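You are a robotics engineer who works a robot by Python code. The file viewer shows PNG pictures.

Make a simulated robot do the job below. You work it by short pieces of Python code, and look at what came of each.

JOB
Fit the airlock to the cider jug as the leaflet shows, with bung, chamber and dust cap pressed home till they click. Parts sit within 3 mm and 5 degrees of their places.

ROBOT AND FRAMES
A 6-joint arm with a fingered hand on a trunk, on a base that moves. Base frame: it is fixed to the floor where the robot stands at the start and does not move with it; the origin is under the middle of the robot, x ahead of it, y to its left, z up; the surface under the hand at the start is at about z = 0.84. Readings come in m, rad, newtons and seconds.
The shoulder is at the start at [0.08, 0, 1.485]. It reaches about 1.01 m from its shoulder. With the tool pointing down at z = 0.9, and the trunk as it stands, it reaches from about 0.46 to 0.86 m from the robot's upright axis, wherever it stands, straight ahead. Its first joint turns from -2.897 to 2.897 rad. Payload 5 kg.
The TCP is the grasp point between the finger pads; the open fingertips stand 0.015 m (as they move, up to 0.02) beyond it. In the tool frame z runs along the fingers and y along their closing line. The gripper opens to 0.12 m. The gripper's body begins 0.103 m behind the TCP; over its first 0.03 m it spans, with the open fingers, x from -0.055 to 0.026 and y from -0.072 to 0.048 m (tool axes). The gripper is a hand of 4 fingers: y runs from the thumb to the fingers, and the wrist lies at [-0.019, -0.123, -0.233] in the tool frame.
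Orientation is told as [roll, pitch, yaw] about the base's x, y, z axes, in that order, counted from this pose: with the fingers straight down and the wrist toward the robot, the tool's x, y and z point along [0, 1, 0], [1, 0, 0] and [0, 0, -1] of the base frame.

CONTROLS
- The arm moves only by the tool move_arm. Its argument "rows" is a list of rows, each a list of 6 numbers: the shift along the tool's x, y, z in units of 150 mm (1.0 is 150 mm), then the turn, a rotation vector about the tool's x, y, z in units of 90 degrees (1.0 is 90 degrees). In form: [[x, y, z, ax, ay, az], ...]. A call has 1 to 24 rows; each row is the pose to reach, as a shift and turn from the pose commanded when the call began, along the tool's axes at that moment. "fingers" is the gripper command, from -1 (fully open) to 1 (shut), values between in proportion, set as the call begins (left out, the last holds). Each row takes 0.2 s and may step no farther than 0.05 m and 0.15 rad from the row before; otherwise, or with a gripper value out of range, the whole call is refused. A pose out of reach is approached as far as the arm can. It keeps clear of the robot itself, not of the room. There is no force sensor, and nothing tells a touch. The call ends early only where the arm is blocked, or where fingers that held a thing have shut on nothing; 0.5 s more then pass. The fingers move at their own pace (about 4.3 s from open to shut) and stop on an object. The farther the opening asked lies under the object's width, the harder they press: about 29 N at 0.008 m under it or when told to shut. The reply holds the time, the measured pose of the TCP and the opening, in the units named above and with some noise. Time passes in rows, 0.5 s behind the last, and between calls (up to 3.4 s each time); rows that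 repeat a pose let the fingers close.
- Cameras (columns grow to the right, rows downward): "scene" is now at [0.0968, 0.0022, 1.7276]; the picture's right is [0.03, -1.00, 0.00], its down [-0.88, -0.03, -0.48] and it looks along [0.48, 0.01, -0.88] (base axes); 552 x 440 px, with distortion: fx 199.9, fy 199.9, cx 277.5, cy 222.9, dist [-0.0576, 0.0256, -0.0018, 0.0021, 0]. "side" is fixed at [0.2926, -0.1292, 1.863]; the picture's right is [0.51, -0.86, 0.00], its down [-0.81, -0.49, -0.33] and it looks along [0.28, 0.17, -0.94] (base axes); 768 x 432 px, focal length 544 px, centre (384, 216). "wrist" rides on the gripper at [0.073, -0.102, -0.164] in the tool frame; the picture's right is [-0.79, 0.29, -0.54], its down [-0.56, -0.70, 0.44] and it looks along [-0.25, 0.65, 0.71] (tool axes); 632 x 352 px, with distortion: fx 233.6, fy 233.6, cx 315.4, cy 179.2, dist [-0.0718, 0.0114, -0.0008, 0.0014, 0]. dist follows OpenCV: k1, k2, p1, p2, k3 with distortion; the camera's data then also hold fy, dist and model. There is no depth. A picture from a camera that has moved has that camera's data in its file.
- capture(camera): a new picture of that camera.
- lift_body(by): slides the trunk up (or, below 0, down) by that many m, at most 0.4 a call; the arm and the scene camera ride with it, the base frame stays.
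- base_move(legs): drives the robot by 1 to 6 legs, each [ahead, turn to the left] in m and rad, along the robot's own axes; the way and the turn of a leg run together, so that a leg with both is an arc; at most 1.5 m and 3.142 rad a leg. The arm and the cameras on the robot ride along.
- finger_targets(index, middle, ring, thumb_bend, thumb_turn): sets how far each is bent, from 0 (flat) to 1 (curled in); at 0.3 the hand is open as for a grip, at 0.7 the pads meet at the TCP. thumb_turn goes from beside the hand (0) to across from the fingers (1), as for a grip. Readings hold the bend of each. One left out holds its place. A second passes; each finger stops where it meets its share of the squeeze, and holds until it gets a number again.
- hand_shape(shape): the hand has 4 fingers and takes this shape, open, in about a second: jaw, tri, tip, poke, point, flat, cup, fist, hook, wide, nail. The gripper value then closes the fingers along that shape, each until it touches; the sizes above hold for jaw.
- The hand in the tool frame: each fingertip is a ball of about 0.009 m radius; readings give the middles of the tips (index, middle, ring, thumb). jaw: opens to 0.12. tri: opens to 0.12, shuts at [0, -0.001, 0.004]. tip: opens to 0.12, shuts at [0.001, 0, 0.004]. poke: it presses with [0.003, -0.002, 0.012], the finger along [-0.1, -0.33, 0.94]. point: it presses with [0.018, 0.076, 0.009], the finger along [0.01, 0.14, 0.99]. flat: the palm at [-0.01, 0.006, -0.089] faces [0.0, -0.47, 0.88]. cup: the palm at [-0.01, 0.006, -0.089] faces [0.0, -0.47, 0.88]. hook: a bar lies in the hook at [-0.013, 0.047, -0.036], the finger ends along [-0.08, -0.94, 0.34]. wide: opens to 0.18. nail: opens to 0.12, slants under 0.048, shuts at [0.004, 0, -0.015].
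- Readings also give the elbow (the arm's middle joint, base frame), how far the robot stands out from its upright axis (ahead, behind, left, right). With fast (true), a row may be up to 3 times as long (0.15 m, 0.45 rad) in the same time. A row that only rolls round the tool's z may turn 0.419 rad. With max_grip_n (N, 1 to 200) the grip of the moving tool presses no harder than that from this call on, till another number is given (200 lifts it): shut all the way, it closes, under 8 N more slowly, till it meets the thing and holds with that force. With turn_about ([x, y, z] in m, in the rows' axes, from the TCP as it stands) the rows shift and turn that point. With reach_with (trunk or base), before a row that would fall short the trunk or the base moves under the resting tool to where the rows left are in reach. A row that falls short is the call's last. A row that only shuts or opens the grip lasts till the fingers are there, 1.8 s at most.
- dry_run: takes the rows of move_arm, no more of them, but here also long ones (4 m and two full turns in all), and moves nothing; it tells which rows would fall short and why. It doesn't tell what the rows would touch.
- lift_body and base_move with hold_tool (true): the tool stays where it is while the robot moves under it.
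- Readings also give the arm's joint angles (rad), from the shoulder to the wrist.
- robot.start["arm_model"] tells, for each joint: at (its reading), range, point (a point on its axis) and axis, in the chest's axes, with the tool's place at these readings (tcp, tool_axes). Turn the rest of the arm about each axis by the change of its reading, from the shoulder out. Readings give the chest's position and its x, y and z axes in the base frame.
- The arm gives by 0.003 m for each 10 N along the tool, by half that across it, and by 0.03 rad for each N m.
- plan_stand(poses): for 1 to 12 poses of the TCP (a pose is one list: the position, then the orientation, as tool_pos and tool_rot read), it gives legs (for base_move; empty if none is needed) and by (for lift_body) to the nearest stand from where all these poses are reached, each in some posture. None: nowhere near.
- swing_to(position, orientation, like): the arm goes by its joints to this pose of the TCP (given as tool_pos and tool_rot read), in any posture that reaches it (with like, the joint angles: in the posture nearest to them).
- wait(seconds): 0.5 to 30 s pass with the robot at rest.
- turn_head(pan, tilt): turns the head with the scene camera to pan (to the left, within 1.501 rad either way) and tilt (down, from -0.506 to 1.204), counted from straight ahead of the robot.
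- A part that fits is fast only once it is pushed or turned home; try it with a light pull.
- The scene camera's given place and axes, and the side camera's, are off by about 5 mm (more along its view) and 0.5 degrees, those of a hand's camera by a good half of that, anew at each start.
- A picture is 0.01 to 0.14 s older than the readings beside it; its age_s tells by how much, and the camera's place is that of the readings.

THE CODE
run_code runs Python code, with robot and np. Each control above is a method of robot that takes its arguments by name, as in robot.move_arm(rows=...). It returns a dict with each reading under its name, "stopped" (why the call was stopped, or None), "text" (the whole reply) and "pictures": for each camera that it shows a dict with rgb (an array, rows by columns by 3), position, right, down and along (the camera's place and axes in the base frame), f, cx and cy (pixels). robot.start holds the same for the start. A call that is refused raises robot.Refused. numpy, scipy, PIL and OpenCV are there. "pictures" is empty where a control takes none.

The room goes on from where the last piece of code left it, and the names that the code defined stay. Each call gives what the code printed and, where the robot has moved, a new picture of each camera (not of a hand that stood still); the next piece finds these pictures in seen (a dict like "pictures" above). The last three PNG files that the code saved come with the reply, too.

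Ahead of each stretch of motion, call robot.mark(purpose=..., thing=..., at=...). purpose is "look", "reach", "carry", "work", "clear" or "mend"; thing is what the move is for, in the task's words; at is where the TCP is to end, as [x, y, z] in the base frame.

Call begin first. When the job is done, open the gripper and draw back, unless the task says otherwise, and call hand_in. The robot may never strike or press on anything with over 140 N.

Request:
begin()

```text
The code runs in /workdir/runs/start0.
clock: 0.0
tool_pos: [0.6748, 0.2348, 1.1378]
tool_rot: [0.0, 0.001, -0.001]
gripper_width: 0.1195
shape: jaw
bend: [0.3, 0.3, 0.3, 0.3, 0.97]
fingertips: [[0.0079, 0.0679, 0.0038], [-0.0139, 0.0686, 0.005], [-0.0355, 0.0689, 0.0008], [-0.0008, -0.0694, 0.0025]]
joint angles: [-0.429, 0.559, 0.0, 1.785, -0.257, -1.738, 0.307]
elbow: [0.3052, 0.1044, 1.1593]
trunk travel left (down, up): [-0.764, 0.076]
robot x, y, heading: [0.0004, -0.0007, -0.001]
stands out: [0.767, 0.296, 0.338, 0.338]
chest position: [0.0009, -0.0006, 1.4843]
chest axes: [[1.0, 0.0, -0.0001], [0.0, 1.0, -0.0001], [0.0001, 0.0001, 1.0]]
head pan, tilt: [0.03, 1.072]
at 0 s; pictures: scene, wrist, side
```

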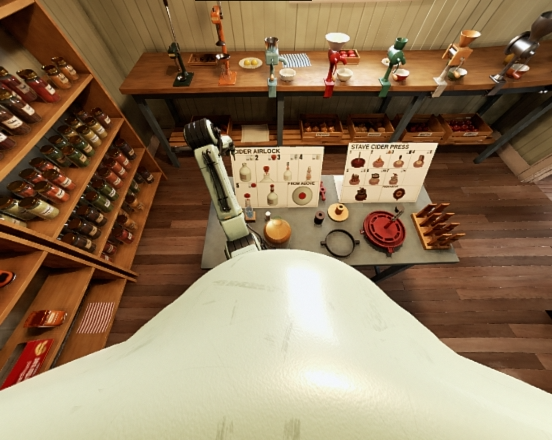

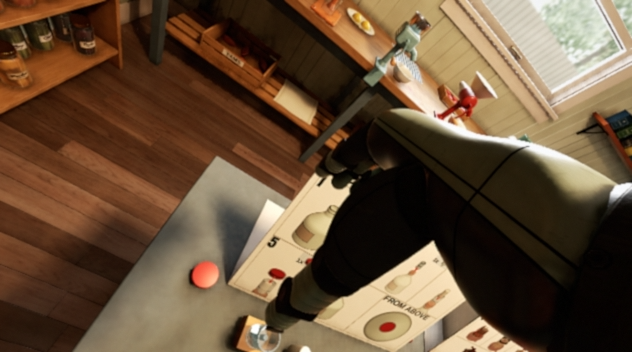

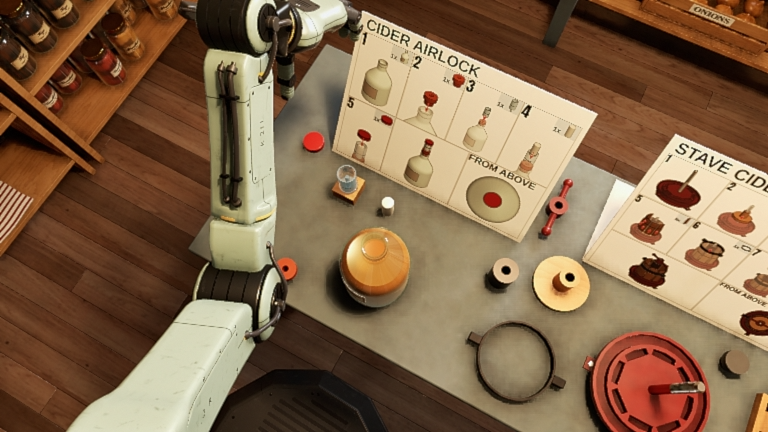

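```python
from PIL import Image
import cv2
print(robot.start.keys())
P=robot.start['pictures']
for k,p in P.items():
    print(k,{a:(b if a!='rgb' else b.shape) for a,b in p.items()})
def crop(p,box,s,name):
    im=Image.fromarray(p['rgb'] if isinstance(p,dict) else p).crop(box)
    im=im.resize((int(im.width*s),int(im.height*s)),Image.LANCZOS); im.save(name)
crop(P['side'],(320,0,610,250),5,'a.png')
crop(P['side'],(260,110,440,320),6,'b.png')
crop(P['scene'],(200,130,360,270),8,'c.png')
print(robot.start['arm_model'])
```

```text
dict_keys(['stopped', 'text', 'clock', 'tool_pos', 'tool_rot', 'gripper_width', 'shape', 'bend', 'fingertips', 'joint angles', 'elbow', 'trunk travel left (down, up)', 'robot x, y, heading', 'stands out', 'chest position', 'chest axes', 'head pan, tilt', 'pictures', 'arm_model'])
scene {'position': array([0.0968, 0.0022, 1.7276]), 'right': array([ 2.970e-02, -9.996e-01,  1.000e-04]), 'down': array([-0.8778, -0.0261, -0.4782]), 'along': array([ 0.478 ,  0.0141, -0.8782]), 'f': 199.9, 'cx': 277.5, 'cy': 222.9, 'fy': 199.9, 'dist': array([-0.0576,  0.0256, -0.0018,  0.0021,  0.    ]), 'model': 'radial', 'age_s': 0.102, 'rgb': (440, 552, 3)}
wrist {'position': array([0.5734, 0.3102, 1.3015]), 'right': array([ 0.2889, -0.7898,  0.5411]), 'down': array([-0.7003, -0.5598, -0.443 ]), 'along': array([ 0.6528, -0.2509, -0.7148]), 'f': 233.6, 'cx': 315.4, 'cy': 179.2, 'fy': 233.6, 'dist': array([-0.0718,  0.0114, -0.0008,  0.0014,  0.    ]), 'model': 'radial', 'age_s': 0.123, 'rgb': (352, 632, 3)}
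side {'position': array([ 0.2926, -0.1292,  1.863 ]), 'right': array([ 0.5143, -0.8576,  0.    ]), 'down': array([-0.8102, -0.4858, -0.328 ]), 'along': array([ 0.2813,  0.1687, -0.9447]), 'f': 543.5, 'cx': 384.0, 'cy': 216.0, 'age_s': 0.09, 'rgb': (432, 768, 3)}
{'at': [-0.42953, 0.55938, 0.0, 1.78582, -0.25674, -1.73905, 0.30665], 'range': [[-2.86234, 2.86234], [-1.15192, 2.16421], [0.0, 0.0], [0.03491, 2.56563], [-2.86234, 2.86234], [-2.00713, 2.00713], [-3.00197, 3.00197]], 'point': [[0.0799, -0.0001, 0.1051], [0.0799, -0.0001, 0.0001], [0.1388, 0.0269, -0.1034], [0.3061, 0.1035, -0.3244], [0.4014, 0.1472, -0.276], [0.5516, 0.216, -0.1144], [0.5937, 0.216, -0.1703]], 'axis': [[0.0001, 0.0001, -1.0], [0.4165, -0.9091, 0.0], [0.0, 0.0, 0.0], [0.4165, -0.9091, 0.0], [0.6498, 0.2976, 0.6994], [0.2413, -0.9533, 0.1815], [0.6018, 0.0003, -0.7986]], 'slides': [False, False, False, False, False, False, False], 'tcp': [0.6745, 0.2355, -0.3474], 'tool_axes': [[-0.0002, 1.0, 0.0002], [1.0, 0.0002, 0.0], [0.0, 0.0002, -1.0]]}
at 0 s; pictures: a.png, b.png, c.png
```

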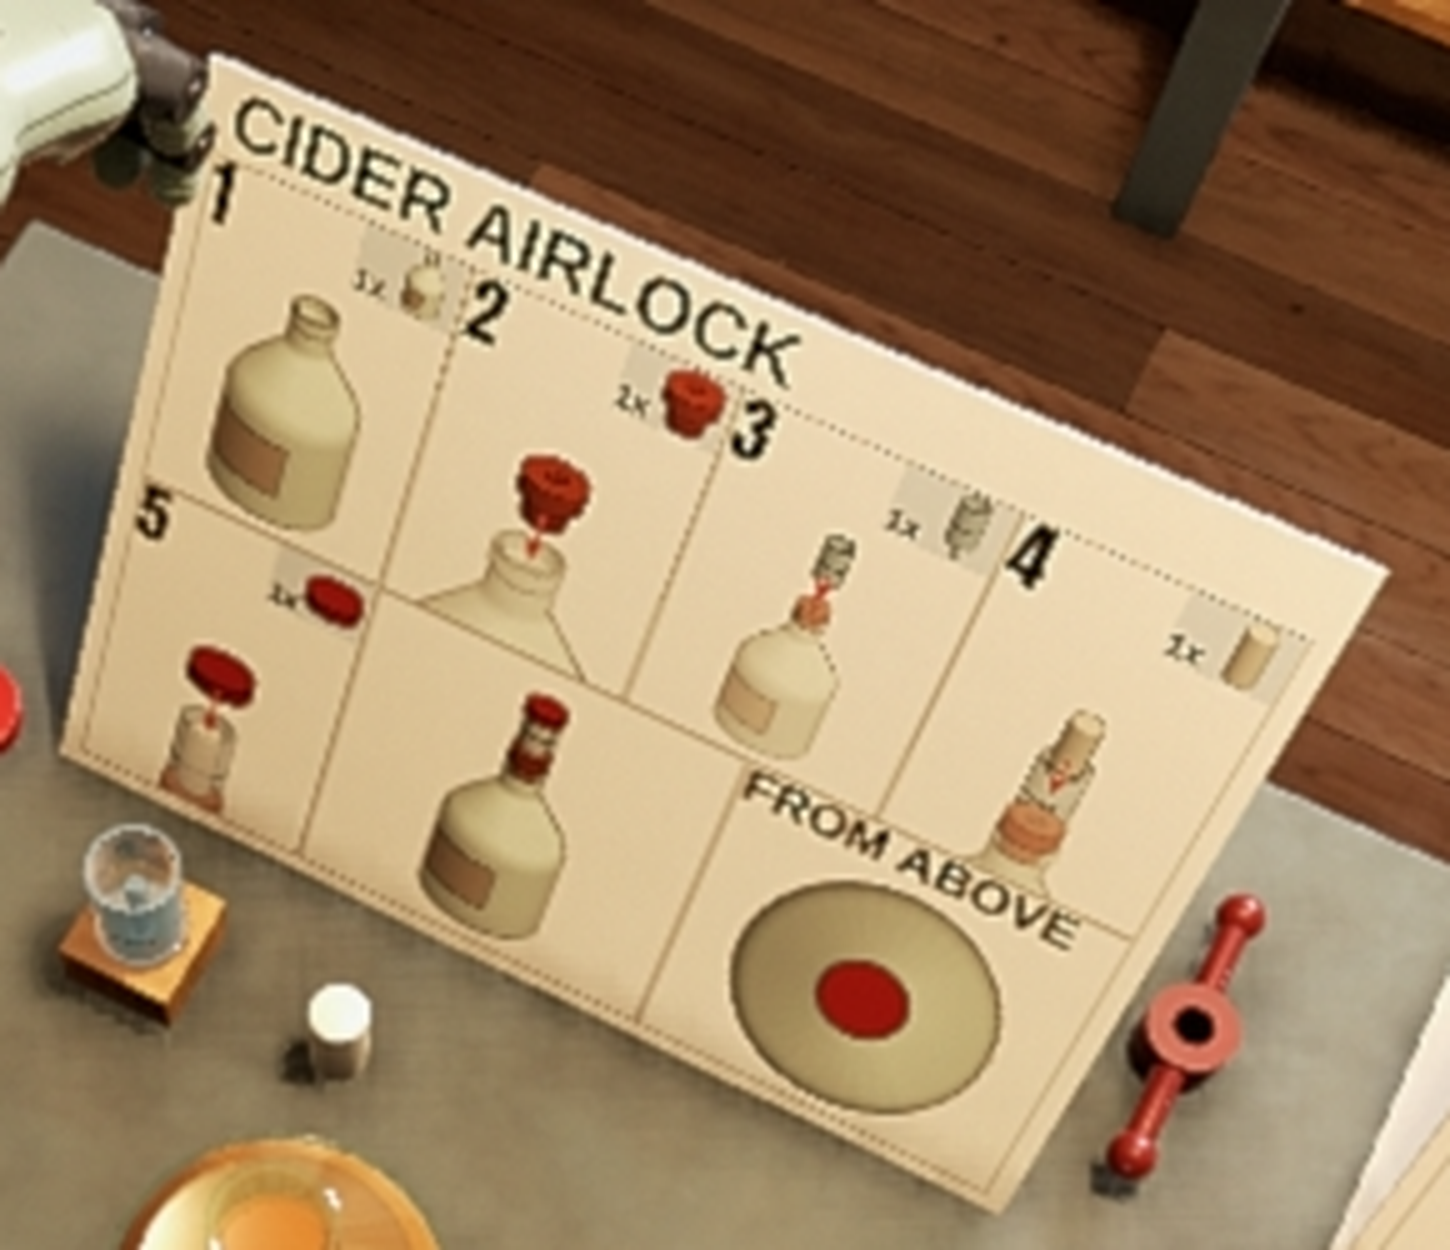

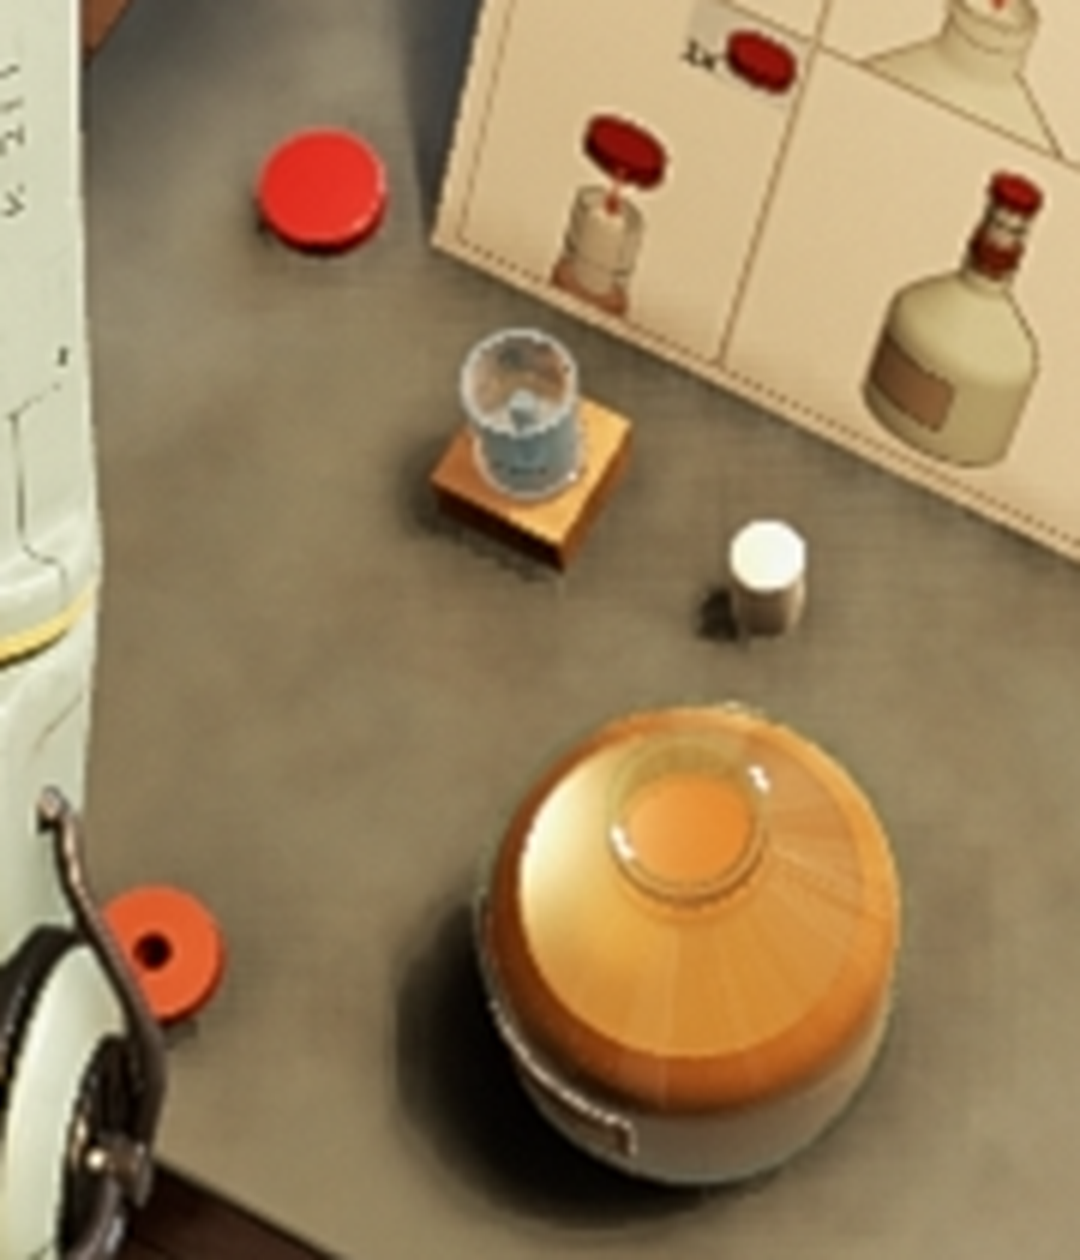

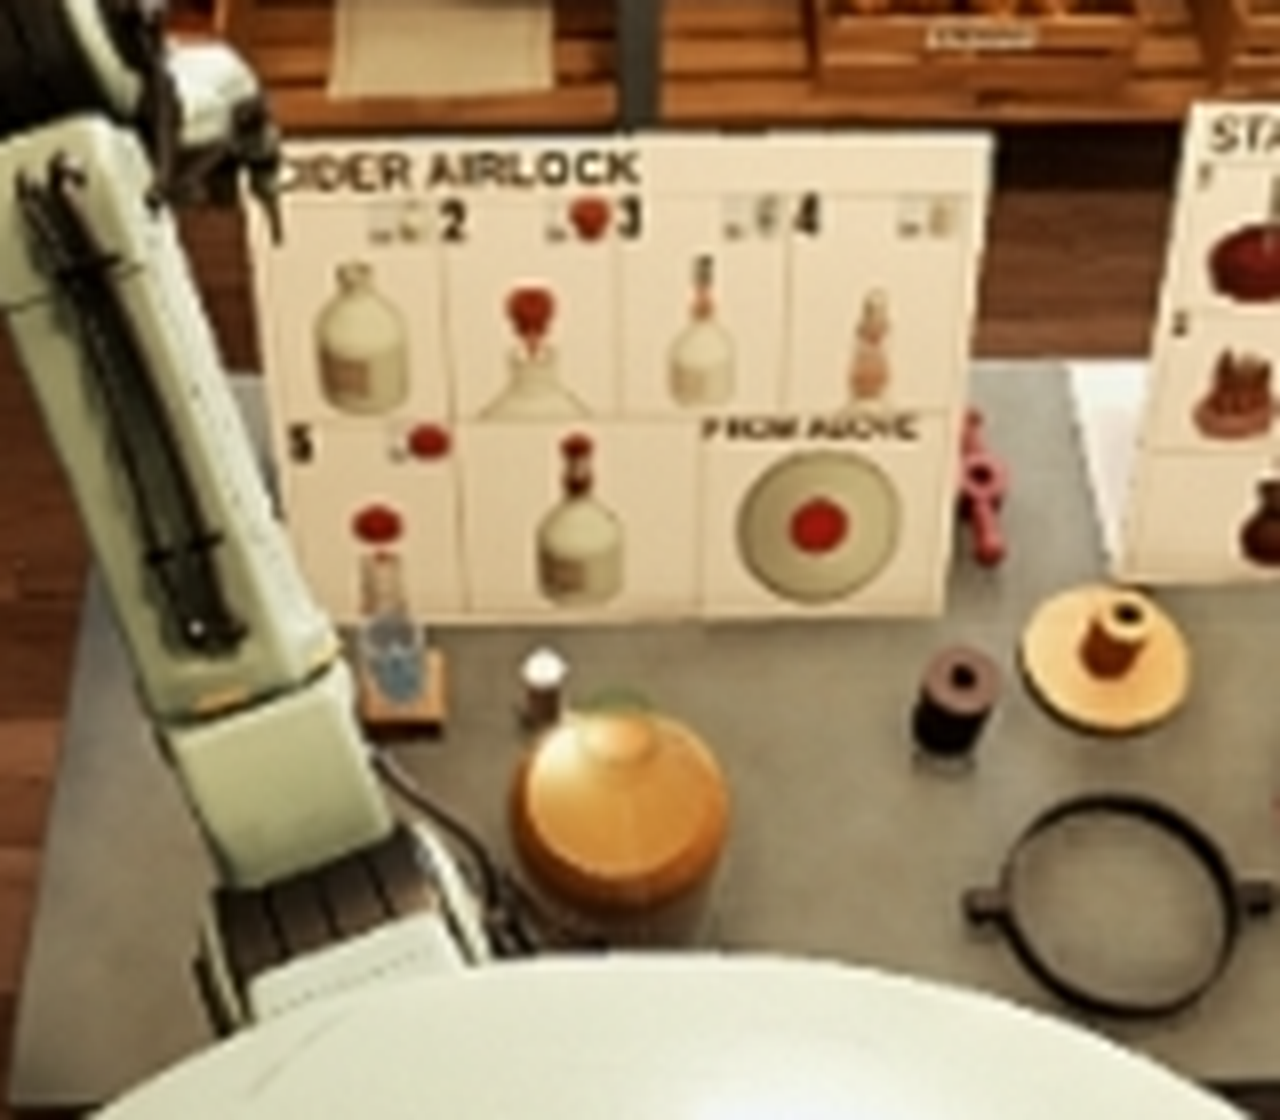

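```python
from scipy.spatial.transform import Rotation as Rot
from scipy.optimize import least_squares
def cap(cam,n=6):
    ims=[];ps=[]
    for i in range(n):
        r=robot.capture(camera=cam); p=r['pictures'][cam]; ims.append(p['rgb'].astype(np.float32)); ps.append(p)
    p=dict(ps[-1]); p['rgbf']=np.mean(ims,0); p['rgb']=np.clip(p['rgbf']+.5,0,255).astype(np.uint8)
    for k in ['position','right','down','along']: p[k]=np.mean([q[k] for q in ps],0)
    p['read']={k:v for k,v in r.items() if k not in('pictures','text')}
    return p
def KD(p):
    K=np.array([[p['f'],0,p['cx']],[0,p.get('fy',p['f']),p['cy']],[0,0,1.]])
    D=np.array(p.get('dist',np.zeros(5)),float)
    return K,D
def Rc(p): return np.array([p['right'],p['down'],p['along']])
def proj(p,X):
    X=np.atleast_2d(np.array(X,float)); K,D=KD(p)
    c=(X-p['position'])@Rc(p).T
    uv,_=cv2.projectPoints(c,np.zeros(3),np.zeros(3),K,D)
    return uv[:,0]
def ray(p,uv):
    K,D=KD(p)
    n=cv2.undistortPointsIter(np.array([[uv]],float),K,D,None,None,(cv2.TERM_CRITERIA_COUNT|cv2.TERM_CRITERIA_EPS,50,1e-9))[0,0]
    d=Rc(p).T@np.array([n[0],n[1],1]); return d/np.linalg.norm(d)
def onz(p,uv,z):
    d=ray(p,uv); return p['position']+d*(z-p['position'][2])/d[2]
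def tri(obs):
    A=np.zeros((3,3));b=np.zeros(3)
    for p,uv in obs:
        d=ray(p,uv);M=np.eye(3)-np.outer(d,d);A+=M;b+=M@p['position']
    X=np.linalg.solve(A,b)
    return X,[np.round(proj(p,X)[0]-uv,2) for p,uv in obs]
np.set_printoptions(precision=4,suppress=True)
S0=cap('side',10);C0=cap('scene',10);W0=cap('wrist',10)
print(S0['read'])
def gcrop(p,box,s,name,pts=None,step=10,gamma=1.0,lines=None):
    x0,y0,x1,y1=box
    src=p['rgb'] if isinstance(p,dict) else p
    im=Image.fromarray(src).crop(box)
    im=np.array(im.resize((int(im.width*s),int(im.height*s)),Image.BICUBIC))
    if gamma!=1: im=(255*(im/255.)**gamma).astype(np.uint8)
    im=np.ascontiguousarray(im)
    T=lambda u,v:(int(round((u-x0+.5)*s-.5)),int(round((v-y0+.5)*s-.5)))
    if step:
        for u in range((x0//step+1)*step,x1,step):
            a=T(u,y0)[0]; cv2.line(im,(a,0),(a,12),(0,255,255),1); cv2.putText(im,str(u),(a-12,26),0,.4,(0,255,255),1)
        for v in range((y0//step+1)*step,y1,step):
            a=T(x0,v)[1]; cv2.line(im,(0,a),(12,a),(0,255,255),1); cv2.putText(im,str(v),(14,a+4),0,.4,(0,255,255),1)
    if pts is not None:
        for u,v in pts: cv2.circle(im,T(u,v),1,(0,255,0),-1)
    if lines is not None:
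        for L in lines:
            cv2.polylines(im,[np.array([T(u,v) for u,v in L],np.int32)],False,(0,255,0),1,cv2.LINE_AA)
    Image.fromarray(im).save(name); return im
gcrop(S0,(325,155,425,315),9,'a.png')
gcrop(C0,(235,195,305,255),16,'b.png',step=5)
gcrop(W0,(170,230,350,352),8,'c.png')
```

```text
{'stopped': None, 'taken': ''}
at 0 s; pictures: a.png, b.png, c.png
```

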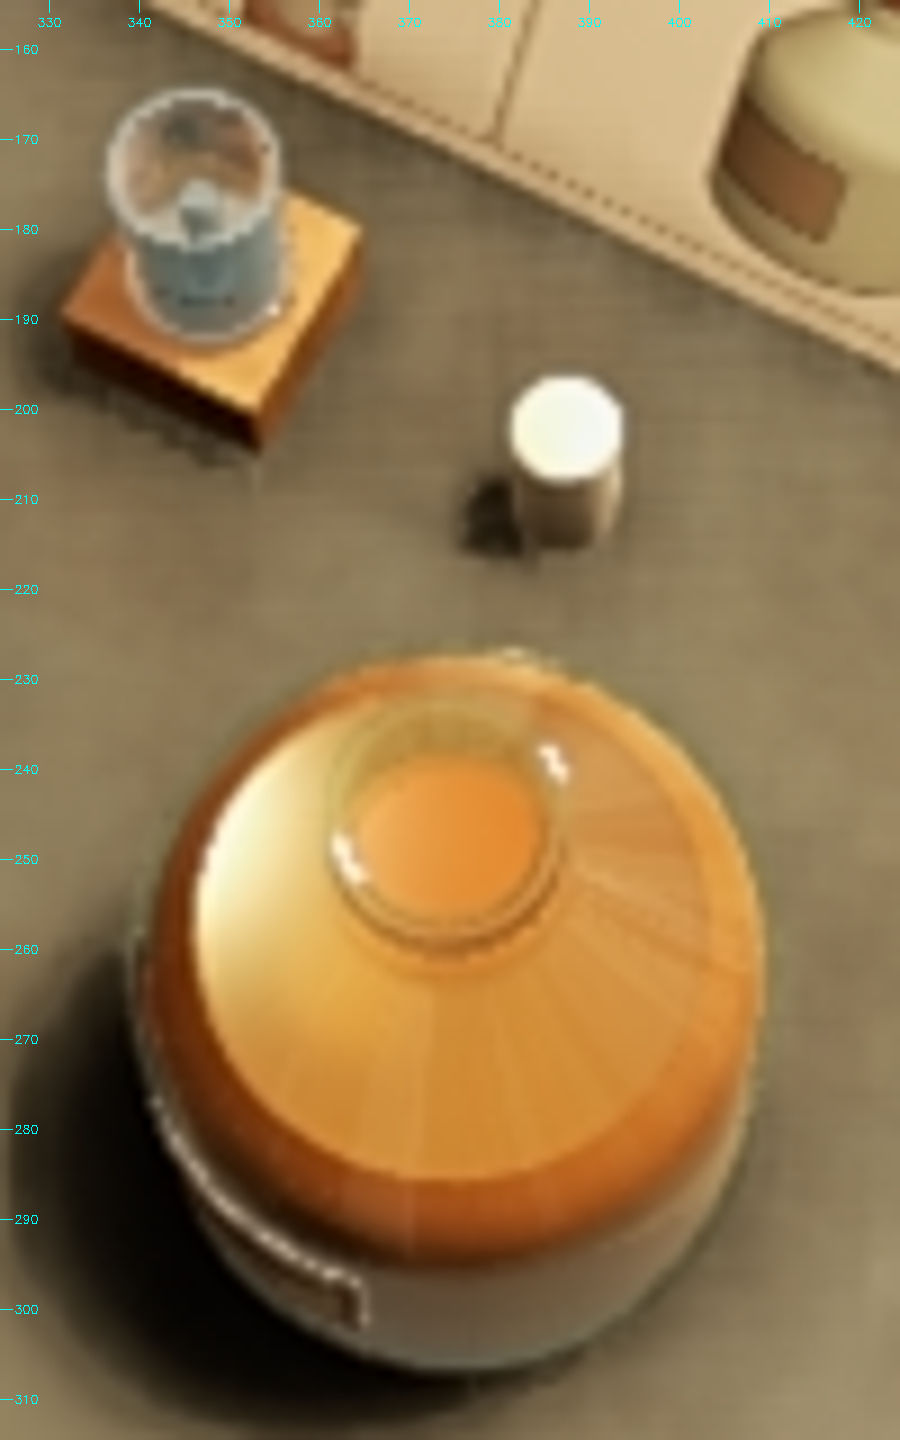

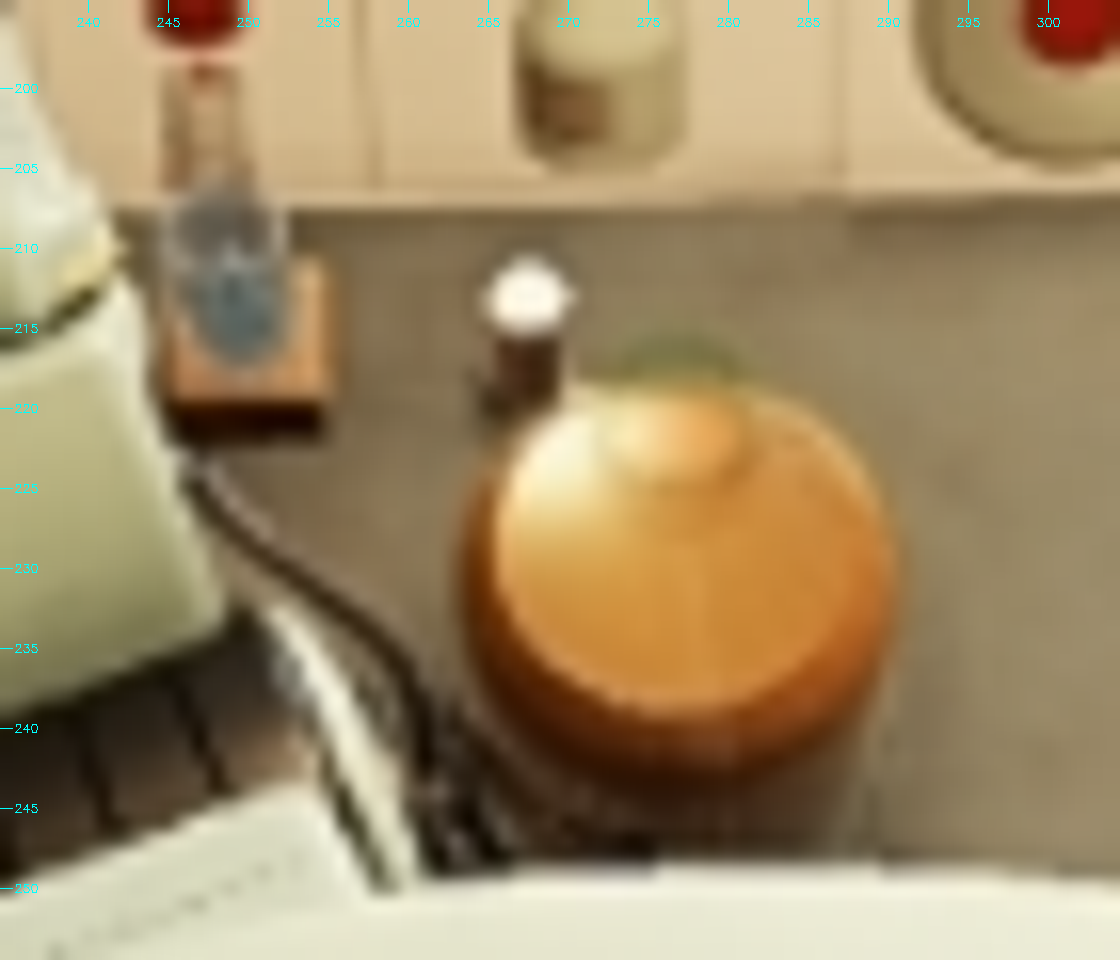

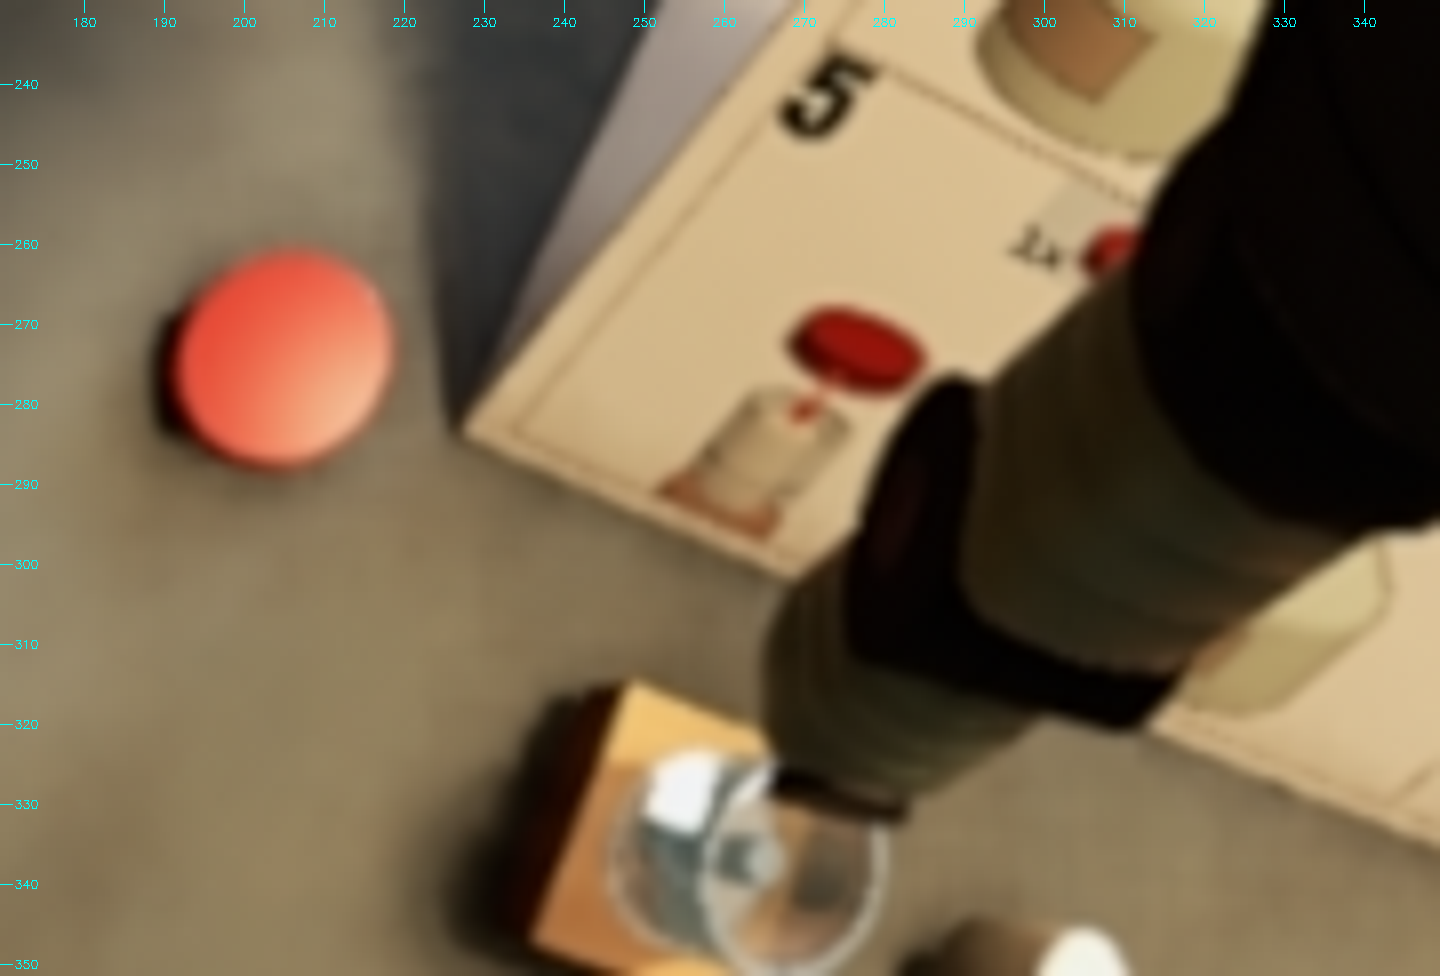

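```python
F={
'leafletBL':[(S0,(331.4,150.2)),(W0,(227.3,283.3))],
'chamber top':[(S0,(346.0,173.3)),(W0,(268.7,339.3)),(C0,(248.5,209.0))],
'float top':[(S0,(387.4,202.0)),(C0,(267.5,212.9))],
'cap top':[(S0,(313.2,140.6)),(W0,(205.2,274.2))],
'block corner L':[(S0,(331.3,189.3)),(W0,(235.8,347.0)),(C0,(245.2,219.6))],
'block corner near':[(S0,(353.2,200.0)),(C0,(254.9,219.6))],
'block corner R':[(S0,(364.8,180.3)),(C0,(255.0,210.6))],
'jugtop':[(S0,(374.3,244.5)),(C0,(277.0,220.0))],
'leafletBR':[(S0,(519.2,242.2)),(C0,(317.2,206.3))],
'leafletTR':[(S0,(597.5,113.6)),(C0,(323.7,146.0))],
}
for k,o in F.items():
    print(k,tri(o))
    if len(o)==3: print('   ',tri(o[:2]))
print(onz(S0,(285,268.3),0.87),onz(S0,(285,268.3),0.84))
gcrop(S0,(260,240,320,300),16,'a.png',step=5)
gcrop(S0,(395,60,475,140),14,'b.png',step=5)
gcrop(S0,(455,90,585,190),10,'c.png',step=5)
```

```text
leafletBL (array([0.6671, 0.2256, 0.8301]), [array([-0.59,  0.56]), array([ 0.74, -0.74])])
chamber top (array([0.6064, 0.1497, 0.9226]), [array([-3.31, -0.46]), array([ 0.39, -1.61]), array([1.27, 0.02])])
    (array([0.6075, 0.1461, 0.9177]), [array([-1.18,  1.03]), array([ 1.45, -1.7 ])])
float top (array([0.6214, 0.0637, 0.862 ]), [array([-1.55, -2.15]), array([0.91, 0.48])])
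cap top (array([0.6632, 0.2688, 0.8359]), [array([-0.93,  0.8 ]), array([ 1.25, -1.07])])
block corner L (array([0.5826, 0.1727, 0.8619]), [array([-2.64, -0.13]), array([ 0.27, -1.27]), array([ 1.01, -0.09])])
    (array([0.5834, 0.17  , 0.8586]), [array([-1.12,  0.8 ]), array([ 1.41, -1.4 ])])
block corner near (array([0.599 , 0.1303, 0.8304]), [array([-1.11, -1.52]), array([0.66, 0.35])])
block corner R (array([0.6437, 0.1306, 0.8451]), [array([-1.6 , -2.12]), array([0.92, 0.48])])
jugtop (array([0.4964, 0.0134, 1.0151]), [array([-1.05, -1.57]), array([0.66, 0.36])])
leafletBR (array([ 0.6966, -0.1991,  0.8207]), [array([-1.29, -1.95]), array([0.76, 0.4 ])])
leafletTR (array([ 0.8498, -0.1922,  1.0929]), [array([-1.59, -2.24]), array([0.85, 0.45])])
[0.4041 0.1537 0.87  ] [0.4075 0.1623 0.84  ]
at 0 s; pictures: a.png, b.png, c.png
```

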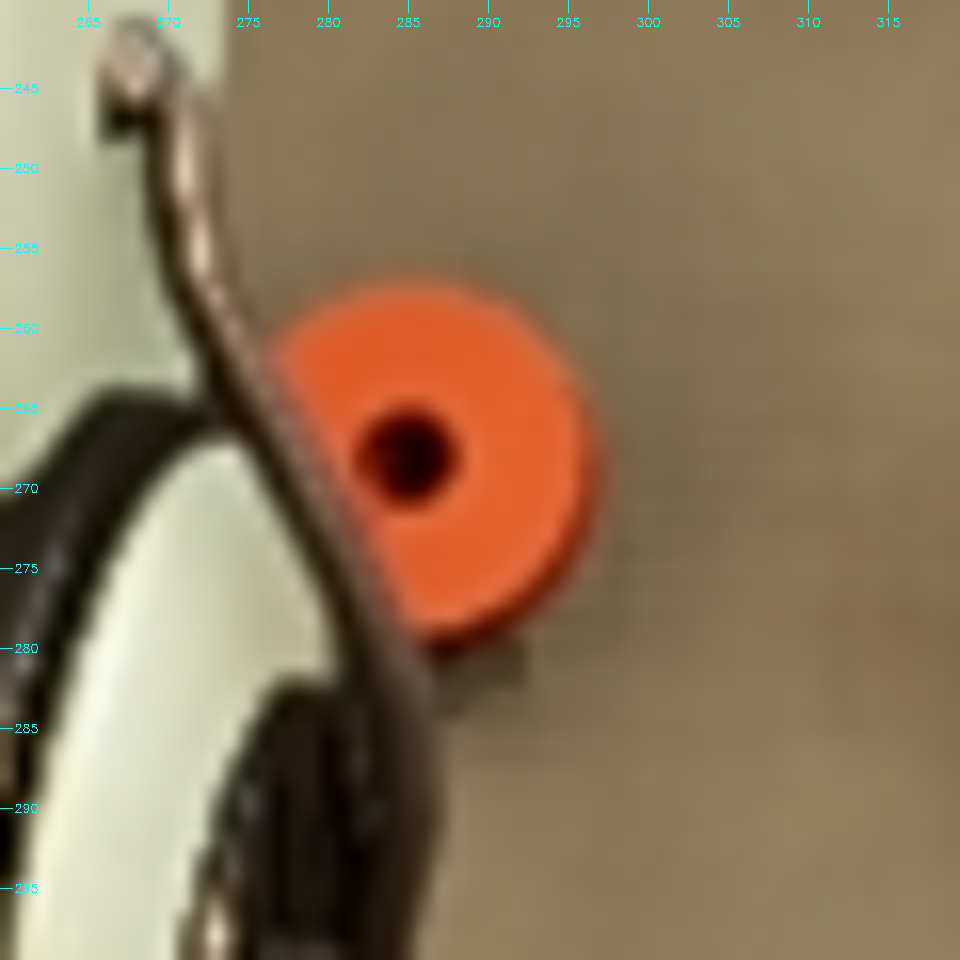

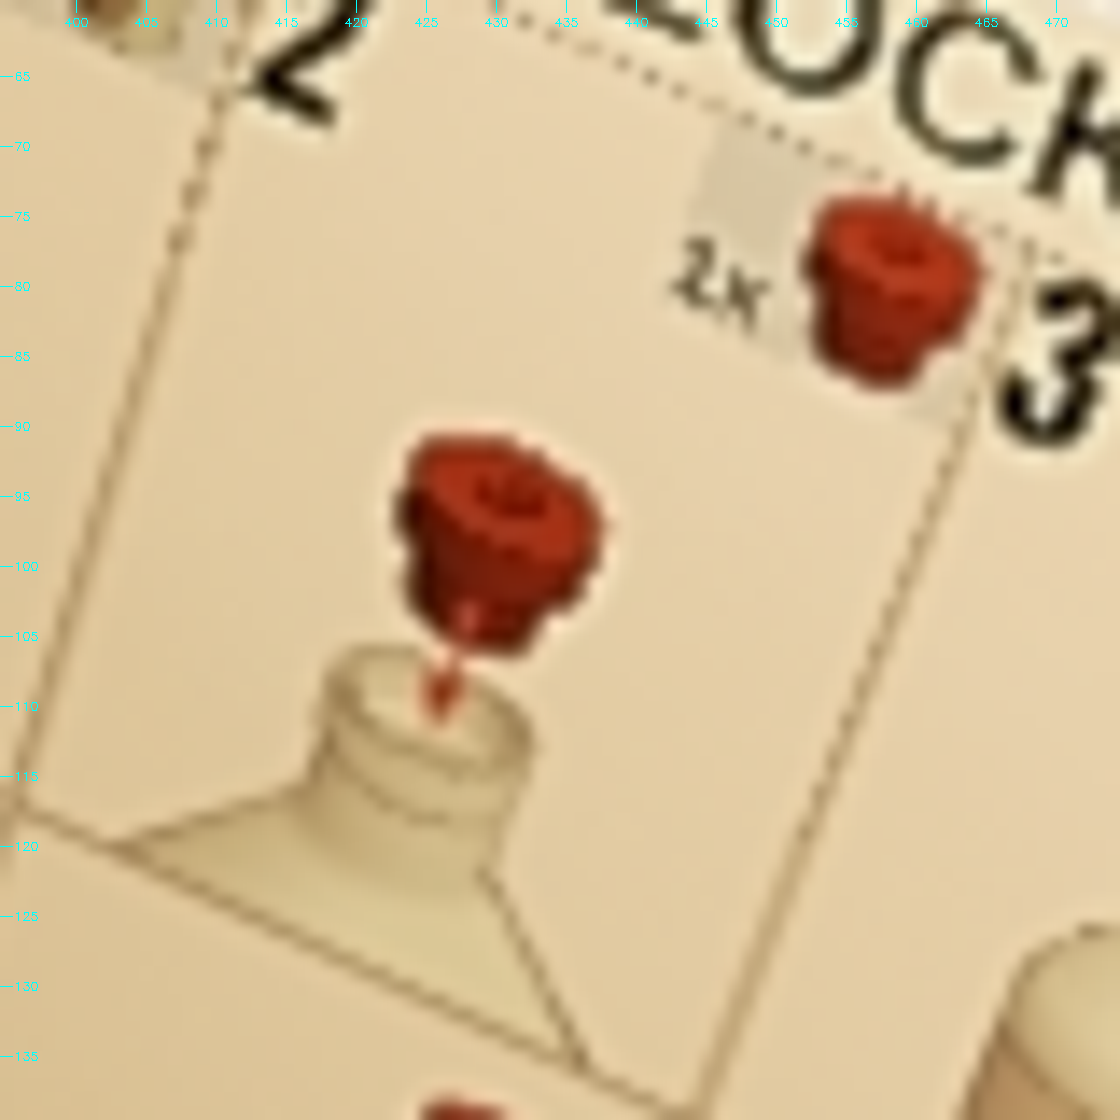

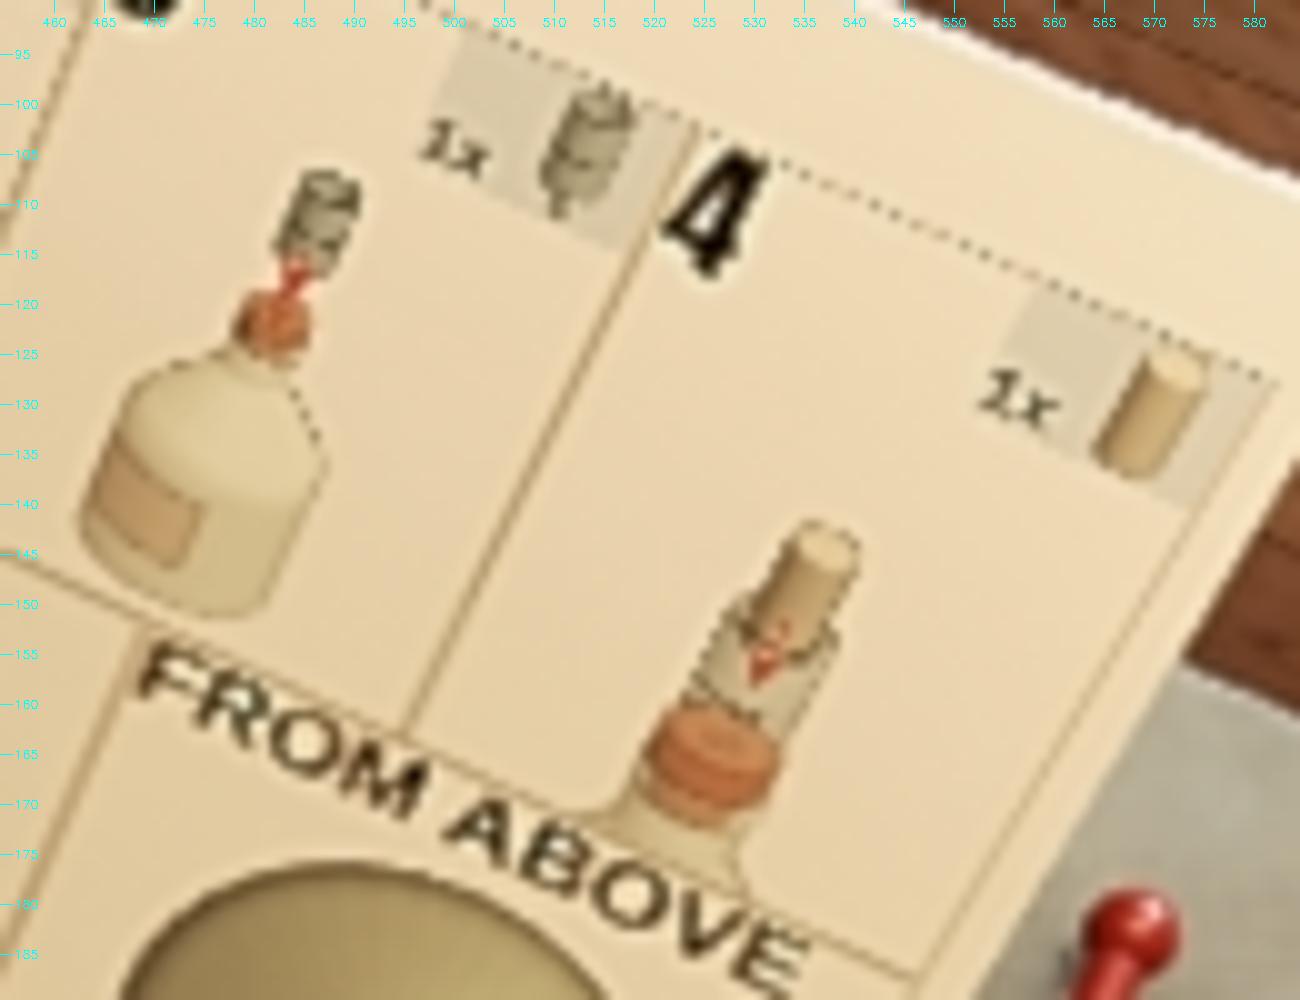

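```python
AM=robot.start['arm_model']
q0=np.array(AM['at']);RG=np.array(AM['range']);PT=np.array(AM['point']);AX=np.array(AM['axis'])
R0=np.array([[0,1,0],[1,0,0],[0,0,-1.]]).T
def Rt(rpy): return Rot.from_euler('xyz',rpy).as_matrix()@R0
def rpy_of(R): return Rot.from_matrix(R@R0.T).as_euler('xyz')
def fk(q,chest=np.array([0.0005,-0.0006,1.485])):
    R=np.eye(3);t=np.zeros(3);pts=[]
    for i in range(7):
        pts.append(R@PT[i]+t+chest)
        if i==2: continue
        Ri=Rot.from_rotvec(AX[i]/np.linalg.norm(AX[i])*(q[i]-q0[i])).as_matrix()
        t=R@(PT[i]-Ri@PT[i])+t;R=R@Ri
    return R@np.array(AM['tcp'])+t+chest,R@np.array(AM['tool_axes']).T,np.array(pts)
idx=[0,1,3,4,5,6]
def ik(p,R,chest=np.array([0.0005,-0.0006,1.485]),qi=None):
    qi=q0.copy() if qi is None else np.array(qi)
    def f(x):
        q=qi.copy();q[idx]=x;a,B,_=fk(q,chest)
        return np.r_[a-p,0.3*Rot.from_matrix(B@R.T).as_rotvec()]
    s=least_squares(f,qi[idx]);q=qi.copy();q[idx]=s.x
    return q,np.abs(s.fun).max()
poses={'bung':(0.404,0.154,0.868),'jug':(0.496,0.013,1.04),'jughi':(0.496,0.013,1.17),'cham':(0.607,0.147,0.905),'float':(0.62,0.064,0.875),'cap':(0.663,0.269,0.853)}
for back,up in [(0,0),(0,0.07),(0.08,0),(0.12,0),(0.1,0.04)]:
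    ch=np.array([-back,0,1.485+up]);print('back',back,'up',up)
    for k,p in poses.items():
        s=''
        for yaw in [-90,-60,-30,0,30]:
            q,e=ik(np.array(p),Rt([0,0,np.radians(yaw)]),ch)
            m=np.minimum(q-RG[:,0],RG[:,1]-q)[idx]
            s+=f" | {yaw}: q2={q[1]:.2f} q4={q[3]:.2f} q6={q[5]:.2f}{'!' if m.min()<0 or e>1e-3 else ' '}"
        print(f'{k:6}',s)
print(robot.plan_stand(poses=[[0.404,0.154,0.868,0,0,-0.5],[0.496,0.013,1.04,0,0,-0.5],[0.496,0.013,1.17,0,0,-0.5],[0.607,0.147,0.905,0,0,-0.5],[0.62,0.064,0.875,0,0,-1.3],[0.663,0.269,0.853,0,0,0.5]]))
```

```text
back 0 up 0
bung    | -90: q2=0.08 q4=1.66 q6=-2.13! | -60: q2=-0.07 q4=1.83 q6=-1.88  | -30: q2=-0.23 q4=1.97 q6=-1.54  | 0: q2=-0.34 q4=2.06 q6=-1.19  | 30: q2=-0.35 q4=2.07 q6=-1.09 
jug     | -90: q2=0.22 q4=2.01 q6=-2.27! | -60: q2=0.08 q4=2.19 q6=-2.01  | -30: q2=-0.03 q4=2.33 q6=-1.76  | 0: q2=-0.06 q4=2.36 q6=-1.65  | 30: q2=0.01 q4=2.27 q6=-1.76 
jughi   | -90: q2=0.44 q4=2.15 q6=-2.47! | -60: q2=0.34 q4=2.35 q6=-2.30! | -30: q2=0.26 q4=2.50 q6=-2.18! | 0: q2=0.24 q4=2.53 q6=-2.13! | 30: q2=0.29 q4=2.44 q6=-2.16!
cham    | -90: q2=0.51 q4=1.14 q6=-1.92  | -60: q2=0.33 q4=1.42 q6=-1.70  | -30: q2=0.19 q4=1.63 q6=-1.43  | 0: q2=0.12 q4=1.72 q6=-1.22  | 30: q2=0.15 q4=1.69 q6=-1.23 
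float   | -90: q2=0.45 q4=1.15 q6=-1.80  | -60: q2=0.27 q4=1.42 q6=-1.56  | -30: q2=0.14 q4=1.60 q6=-1.28  | 0: q2=0.10 q4=1.66 q6=-1.11  | 30: q2=0.16 q4=1.58 q6=-1.19 
cap     | -90: q2=0.94 q4=0.21 q6=-1.49! | -60: q2=0.75 q4=0.55 q6=-1.42  | -30: q2=0.49 q4=1.02 q6=-1.26  | 0: q2=0.37 q4=1.22 q6=-1.03  | 30: q2=0.37 q4=1.22 q6=-0.95 
back 0 up 0.07
bung    | -90: q2=0.09 q4=1.45 q6=-1.95  | -60: q2=-0.07 q4=1.62 q6=-1.72  | -30: q2=-0.22 q4=1.76 q6=-1.38  | 0: q2=-0.33 q4=1.85 q6=-1.00  | 30: q2=-0.34 q4=1.85 q6=-0.89 
jug     | -90: q2=0.15 q4=1.88 q6=-2.13! | -60: q2=-0.00 q4=2.06 q6=-1.84  | -30: q2=-0.12 q4=2.19 q6=-1.55  | 0: q2=-0.16 q4=2.22 q6=-1.42  | 30: q2=-0.07 q4=2.14 q6=-1.55 
jughi   | -90: q2=0.31 q4=2.09 q6=-2.37! | -60: q2=0.18 q4=2.28 q6=-2.15! | -30: q2=0.08 q4=2.42 q6=-1.95  | 0: q2=0.06 q4=2.46 q6=-1.87  | 30: q2=0.13 q4=2.37 q6=-1.94 
cham    | -90: q2=0.55 q4=0.87 q6=-1.73  | -60: q2=0.34 q4=1.21 q6=-1.54  | -30: q2=0.18 q4=1.43 q6=-1.26  | 0: q2=0.11 q4=1.53 q6=-1.02  | 30: q2=0.14 q4=1.49 q6=-1.03 
float   | -90: q2=0.50 q4=0.86 q6=-1.60  | -60: q2=0.29 q4=1.19 q6=-1.39  | -30: q2=0.15 q4=1.39 q6=-1.10  | 0: q2=0.10 q4=1.44 q6=-0.91  | 30: q2=0.17 q4=1.37 q6=-1.00 
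cap     | -90: q2=0.86 q4=0.21 q6=-1.36! | -60: q2=0.82 q4=0.21 q6=-1.16! | -30: q2=0.58 q4=0.65 q6=-1.03  | 0: q2=0.42 q4=0.93 q6=-0.81  | 30: q2=0.41 q4=0.94 q6=-0.72 
back 0.08 up 0
bung    | -90: q2=0.23 q4=1.46 q6=-2.03! | -60: q2=0.08 q4=1.66 q6=-1.78  | -30: q2=-0.07 q4=1.83 q6=-1.46  | 0: q2=-0.17 q4=1.92 q6=-1.17  | 30: q2=-0.16 q4=1.91 q6=-1.14 
jug     | -90: q2=0.38 q4=1.76 q6=-2.18! | -60: q2=0.25 q4=1.97 q6=-1.93  | -30: q2=0.14 q4=2.11 q6=-1.71  | 0: q2=0.12 q4=2.14 q6=-1.62  | 30: q2=0.19 q4=2.05 q6=-1.70 
jughi   | -90: q2=0.57 q4=1.89 q6=-2.38! | -60: q2=0.46 q4=2.11 q6=-2.20! | -30: q2=0.38 q4=2.26 q6=-2.07! | 0: q2=0.37 q4=2.30 q6=-2.02! | 30: q2=0.42 q4=2.20 q6=-2.04!
cham    | -90: q2=0.79 q4=0.64 q6=-1.70  | -60: q2=0.53 q4=1.10 q6=-1.57  | -30: q2=0.38 q4=1.36 q6=-1.33  | 0: q2=0.31 q4=1.46 q6=-1.15  | 30: q2=0.34 q4=1.41 q6=-1.16 
float   | -90: q2=0.74 q4=0.64 q6=-1.60  | -60: q2=0.49 q4=1.09 q6=-1.44  | -30: q2=0.34 q4=1.32 q6=-1.19  | 0: q2=0.30 q4=1.39 q6=-1.04  | 30: q2=0.37 q4=1.29 q6=-1.11 
cap     | -90: q2=0.97 q4=0.21 q6=-1.39! | -60: q2=0.94 q4=0.21 q6=-1.18! | -30: q2=0.81 q4=0.43 q6=-1.00  | 0: q2=0.61 q4=0.82 q6=-0.86  | 30: q2=0.62 q4=0.80 q6=-0.79 
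back 0.12 up 0
bung    | -90: q2=0.32 q4=1.33 q6=-1.98  | -60: q2=0.16 q4=1.56 q6=-1.74  | -30: q2=0.01 q4=1.74 q6=-1.43  | 0: q2=-0.08 q4=1.83 q6=-1.16  | 30: q2=-0.06 q4=1.82 q6=-1.14 
jug     | -90: q2=0.47 q4=1.61 q6=-2.12! | -60: q2=0.33 q4=1.84 q6=-1.89  | -30: q2=0.23 q4=1.99 q6=-1.68  | 0: q2=0.21 q4=2.03 q6=-1.59  | 30: q2=0.27 q4=1.93 q6=-1.66 
jughi   | -90: q2=0.64 q4=1.75 q6=-2.33! | -60: q2=0.53 q4=1.98 q6=-2.14! | -30: q2=0.45 q4=2.14 q6=-2.01! | 0: q2=0.43 q4=2.17 q6=-1.96  | 30: q2=0.48 q4=2.07 q6=-1.98 
cham    | -90: q2=1.00 q4=0.21 q6=-1.49! | -60: q2=0.66 q4=0.88 q6=-1.47  | -30: q2=0.48 q4=1.19 q6=-1.26  | 0: q2=0.41 q4=1.31 q6=-1.09  | 30: q2=0.45 q4=1.24 q6=-1.10 
float   | -90: q2=0.96 q4=0.21 q6=-1.39! | -60: q2=0.62 q4=0.86 q6=-1.35  | -30: q2=0.46 q4=1.15 q6=-1.13  | 0: q2=0.41 q4=1.22 q6=-0.99  | 30: q2=0.48 q4=1.10 q6=-1.04 
cap     | -90: q2=0.99 q4=0.21 q6=-1.34! | -60: q2=0.95 q4=0.21 q6=-1.13! | -30: q2=0.93 q4=0.21 q6=-0.86! | 0: q2=0.82 q4=0.41 q6=-0.66  | 30: q2=0.89 q4=0.27 q6=-0.54 
back 0.1 up 0.04
bung    | -90: q2=0.28 q4=1.27 q6=-1.90  | -60: q2=0.12 q4=1.50 q6=-1.67  | -30: q2=-0.03 q4=1.67 q6=-1.35  | 0: q2=-0.12 q4=1.76 q6=-1.05  | 30: q2=-0.11 q4=1.75 q6=-1.03 
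jug     | -90: q2=0.39 q4=1.62 q6=-2.08! | -60: q2=0.25 q4=1.84 q6=-1.82  | -30: q2=0.14 q4=1.99 q6=-1.59  | 0: q2=0.11 q4=2.02 q6=-1.49  | 30: q2=0.18 q4=1.92 q6=-1.58 
jughi   | -90: q2=0.54 q4=1.79 q6=-2.30! | -60: q2=0.42 q4=2.02 q6=-2.10! | -30: q2=0.33 q4=2.17 q6=-1.94  | 0: q2=0.32 q4=2.20 q6=-1.87  | 30: q2=0.37 q4=2.10 q6=-1.92 
cham    | -90: q2=0.95 q4=0.21 q6=-1.44! | -60: q2=0.62 q4=0.84 q6=-1.41  | -30: q2=0.43 q4=1.16 q6=-1.19  | 0: q2=0.36 q4=1.27 q6=-1.00  | 30: q2=0.40 q4=1.21 q6=-1.01 
float   | -90: q2=0.90 q4=0.21 q6=-1.34! | -60: q2=0.58 q4=0.81 q6=-1.28  | -30: q2=0.41 q4=1.10 q6=-1.05  | 0: q2=0.36 q4=1.17 q6=-0.89  | 30: q2=0.44 q4=1.06 q6=-0.96 
cap     | -90: q2=0.94 q4=0.21 q6=-1.30! | -60: q2=0.90 q4=0.21 q6=-1.09! | -30: q2=0.87 q4=0.21 q6=-0.81! | 0: q2=0.85 q4=0.21 q6=-0.51! | 30: q2=0.86 q4=0.21 q6=-0.44!
{'stopped': None, 'text': 'legs: None\nby: None', 'legs': None, 'by': None, 'pictures': {}}
at 0 s; pictures: scene, wrist, side
```

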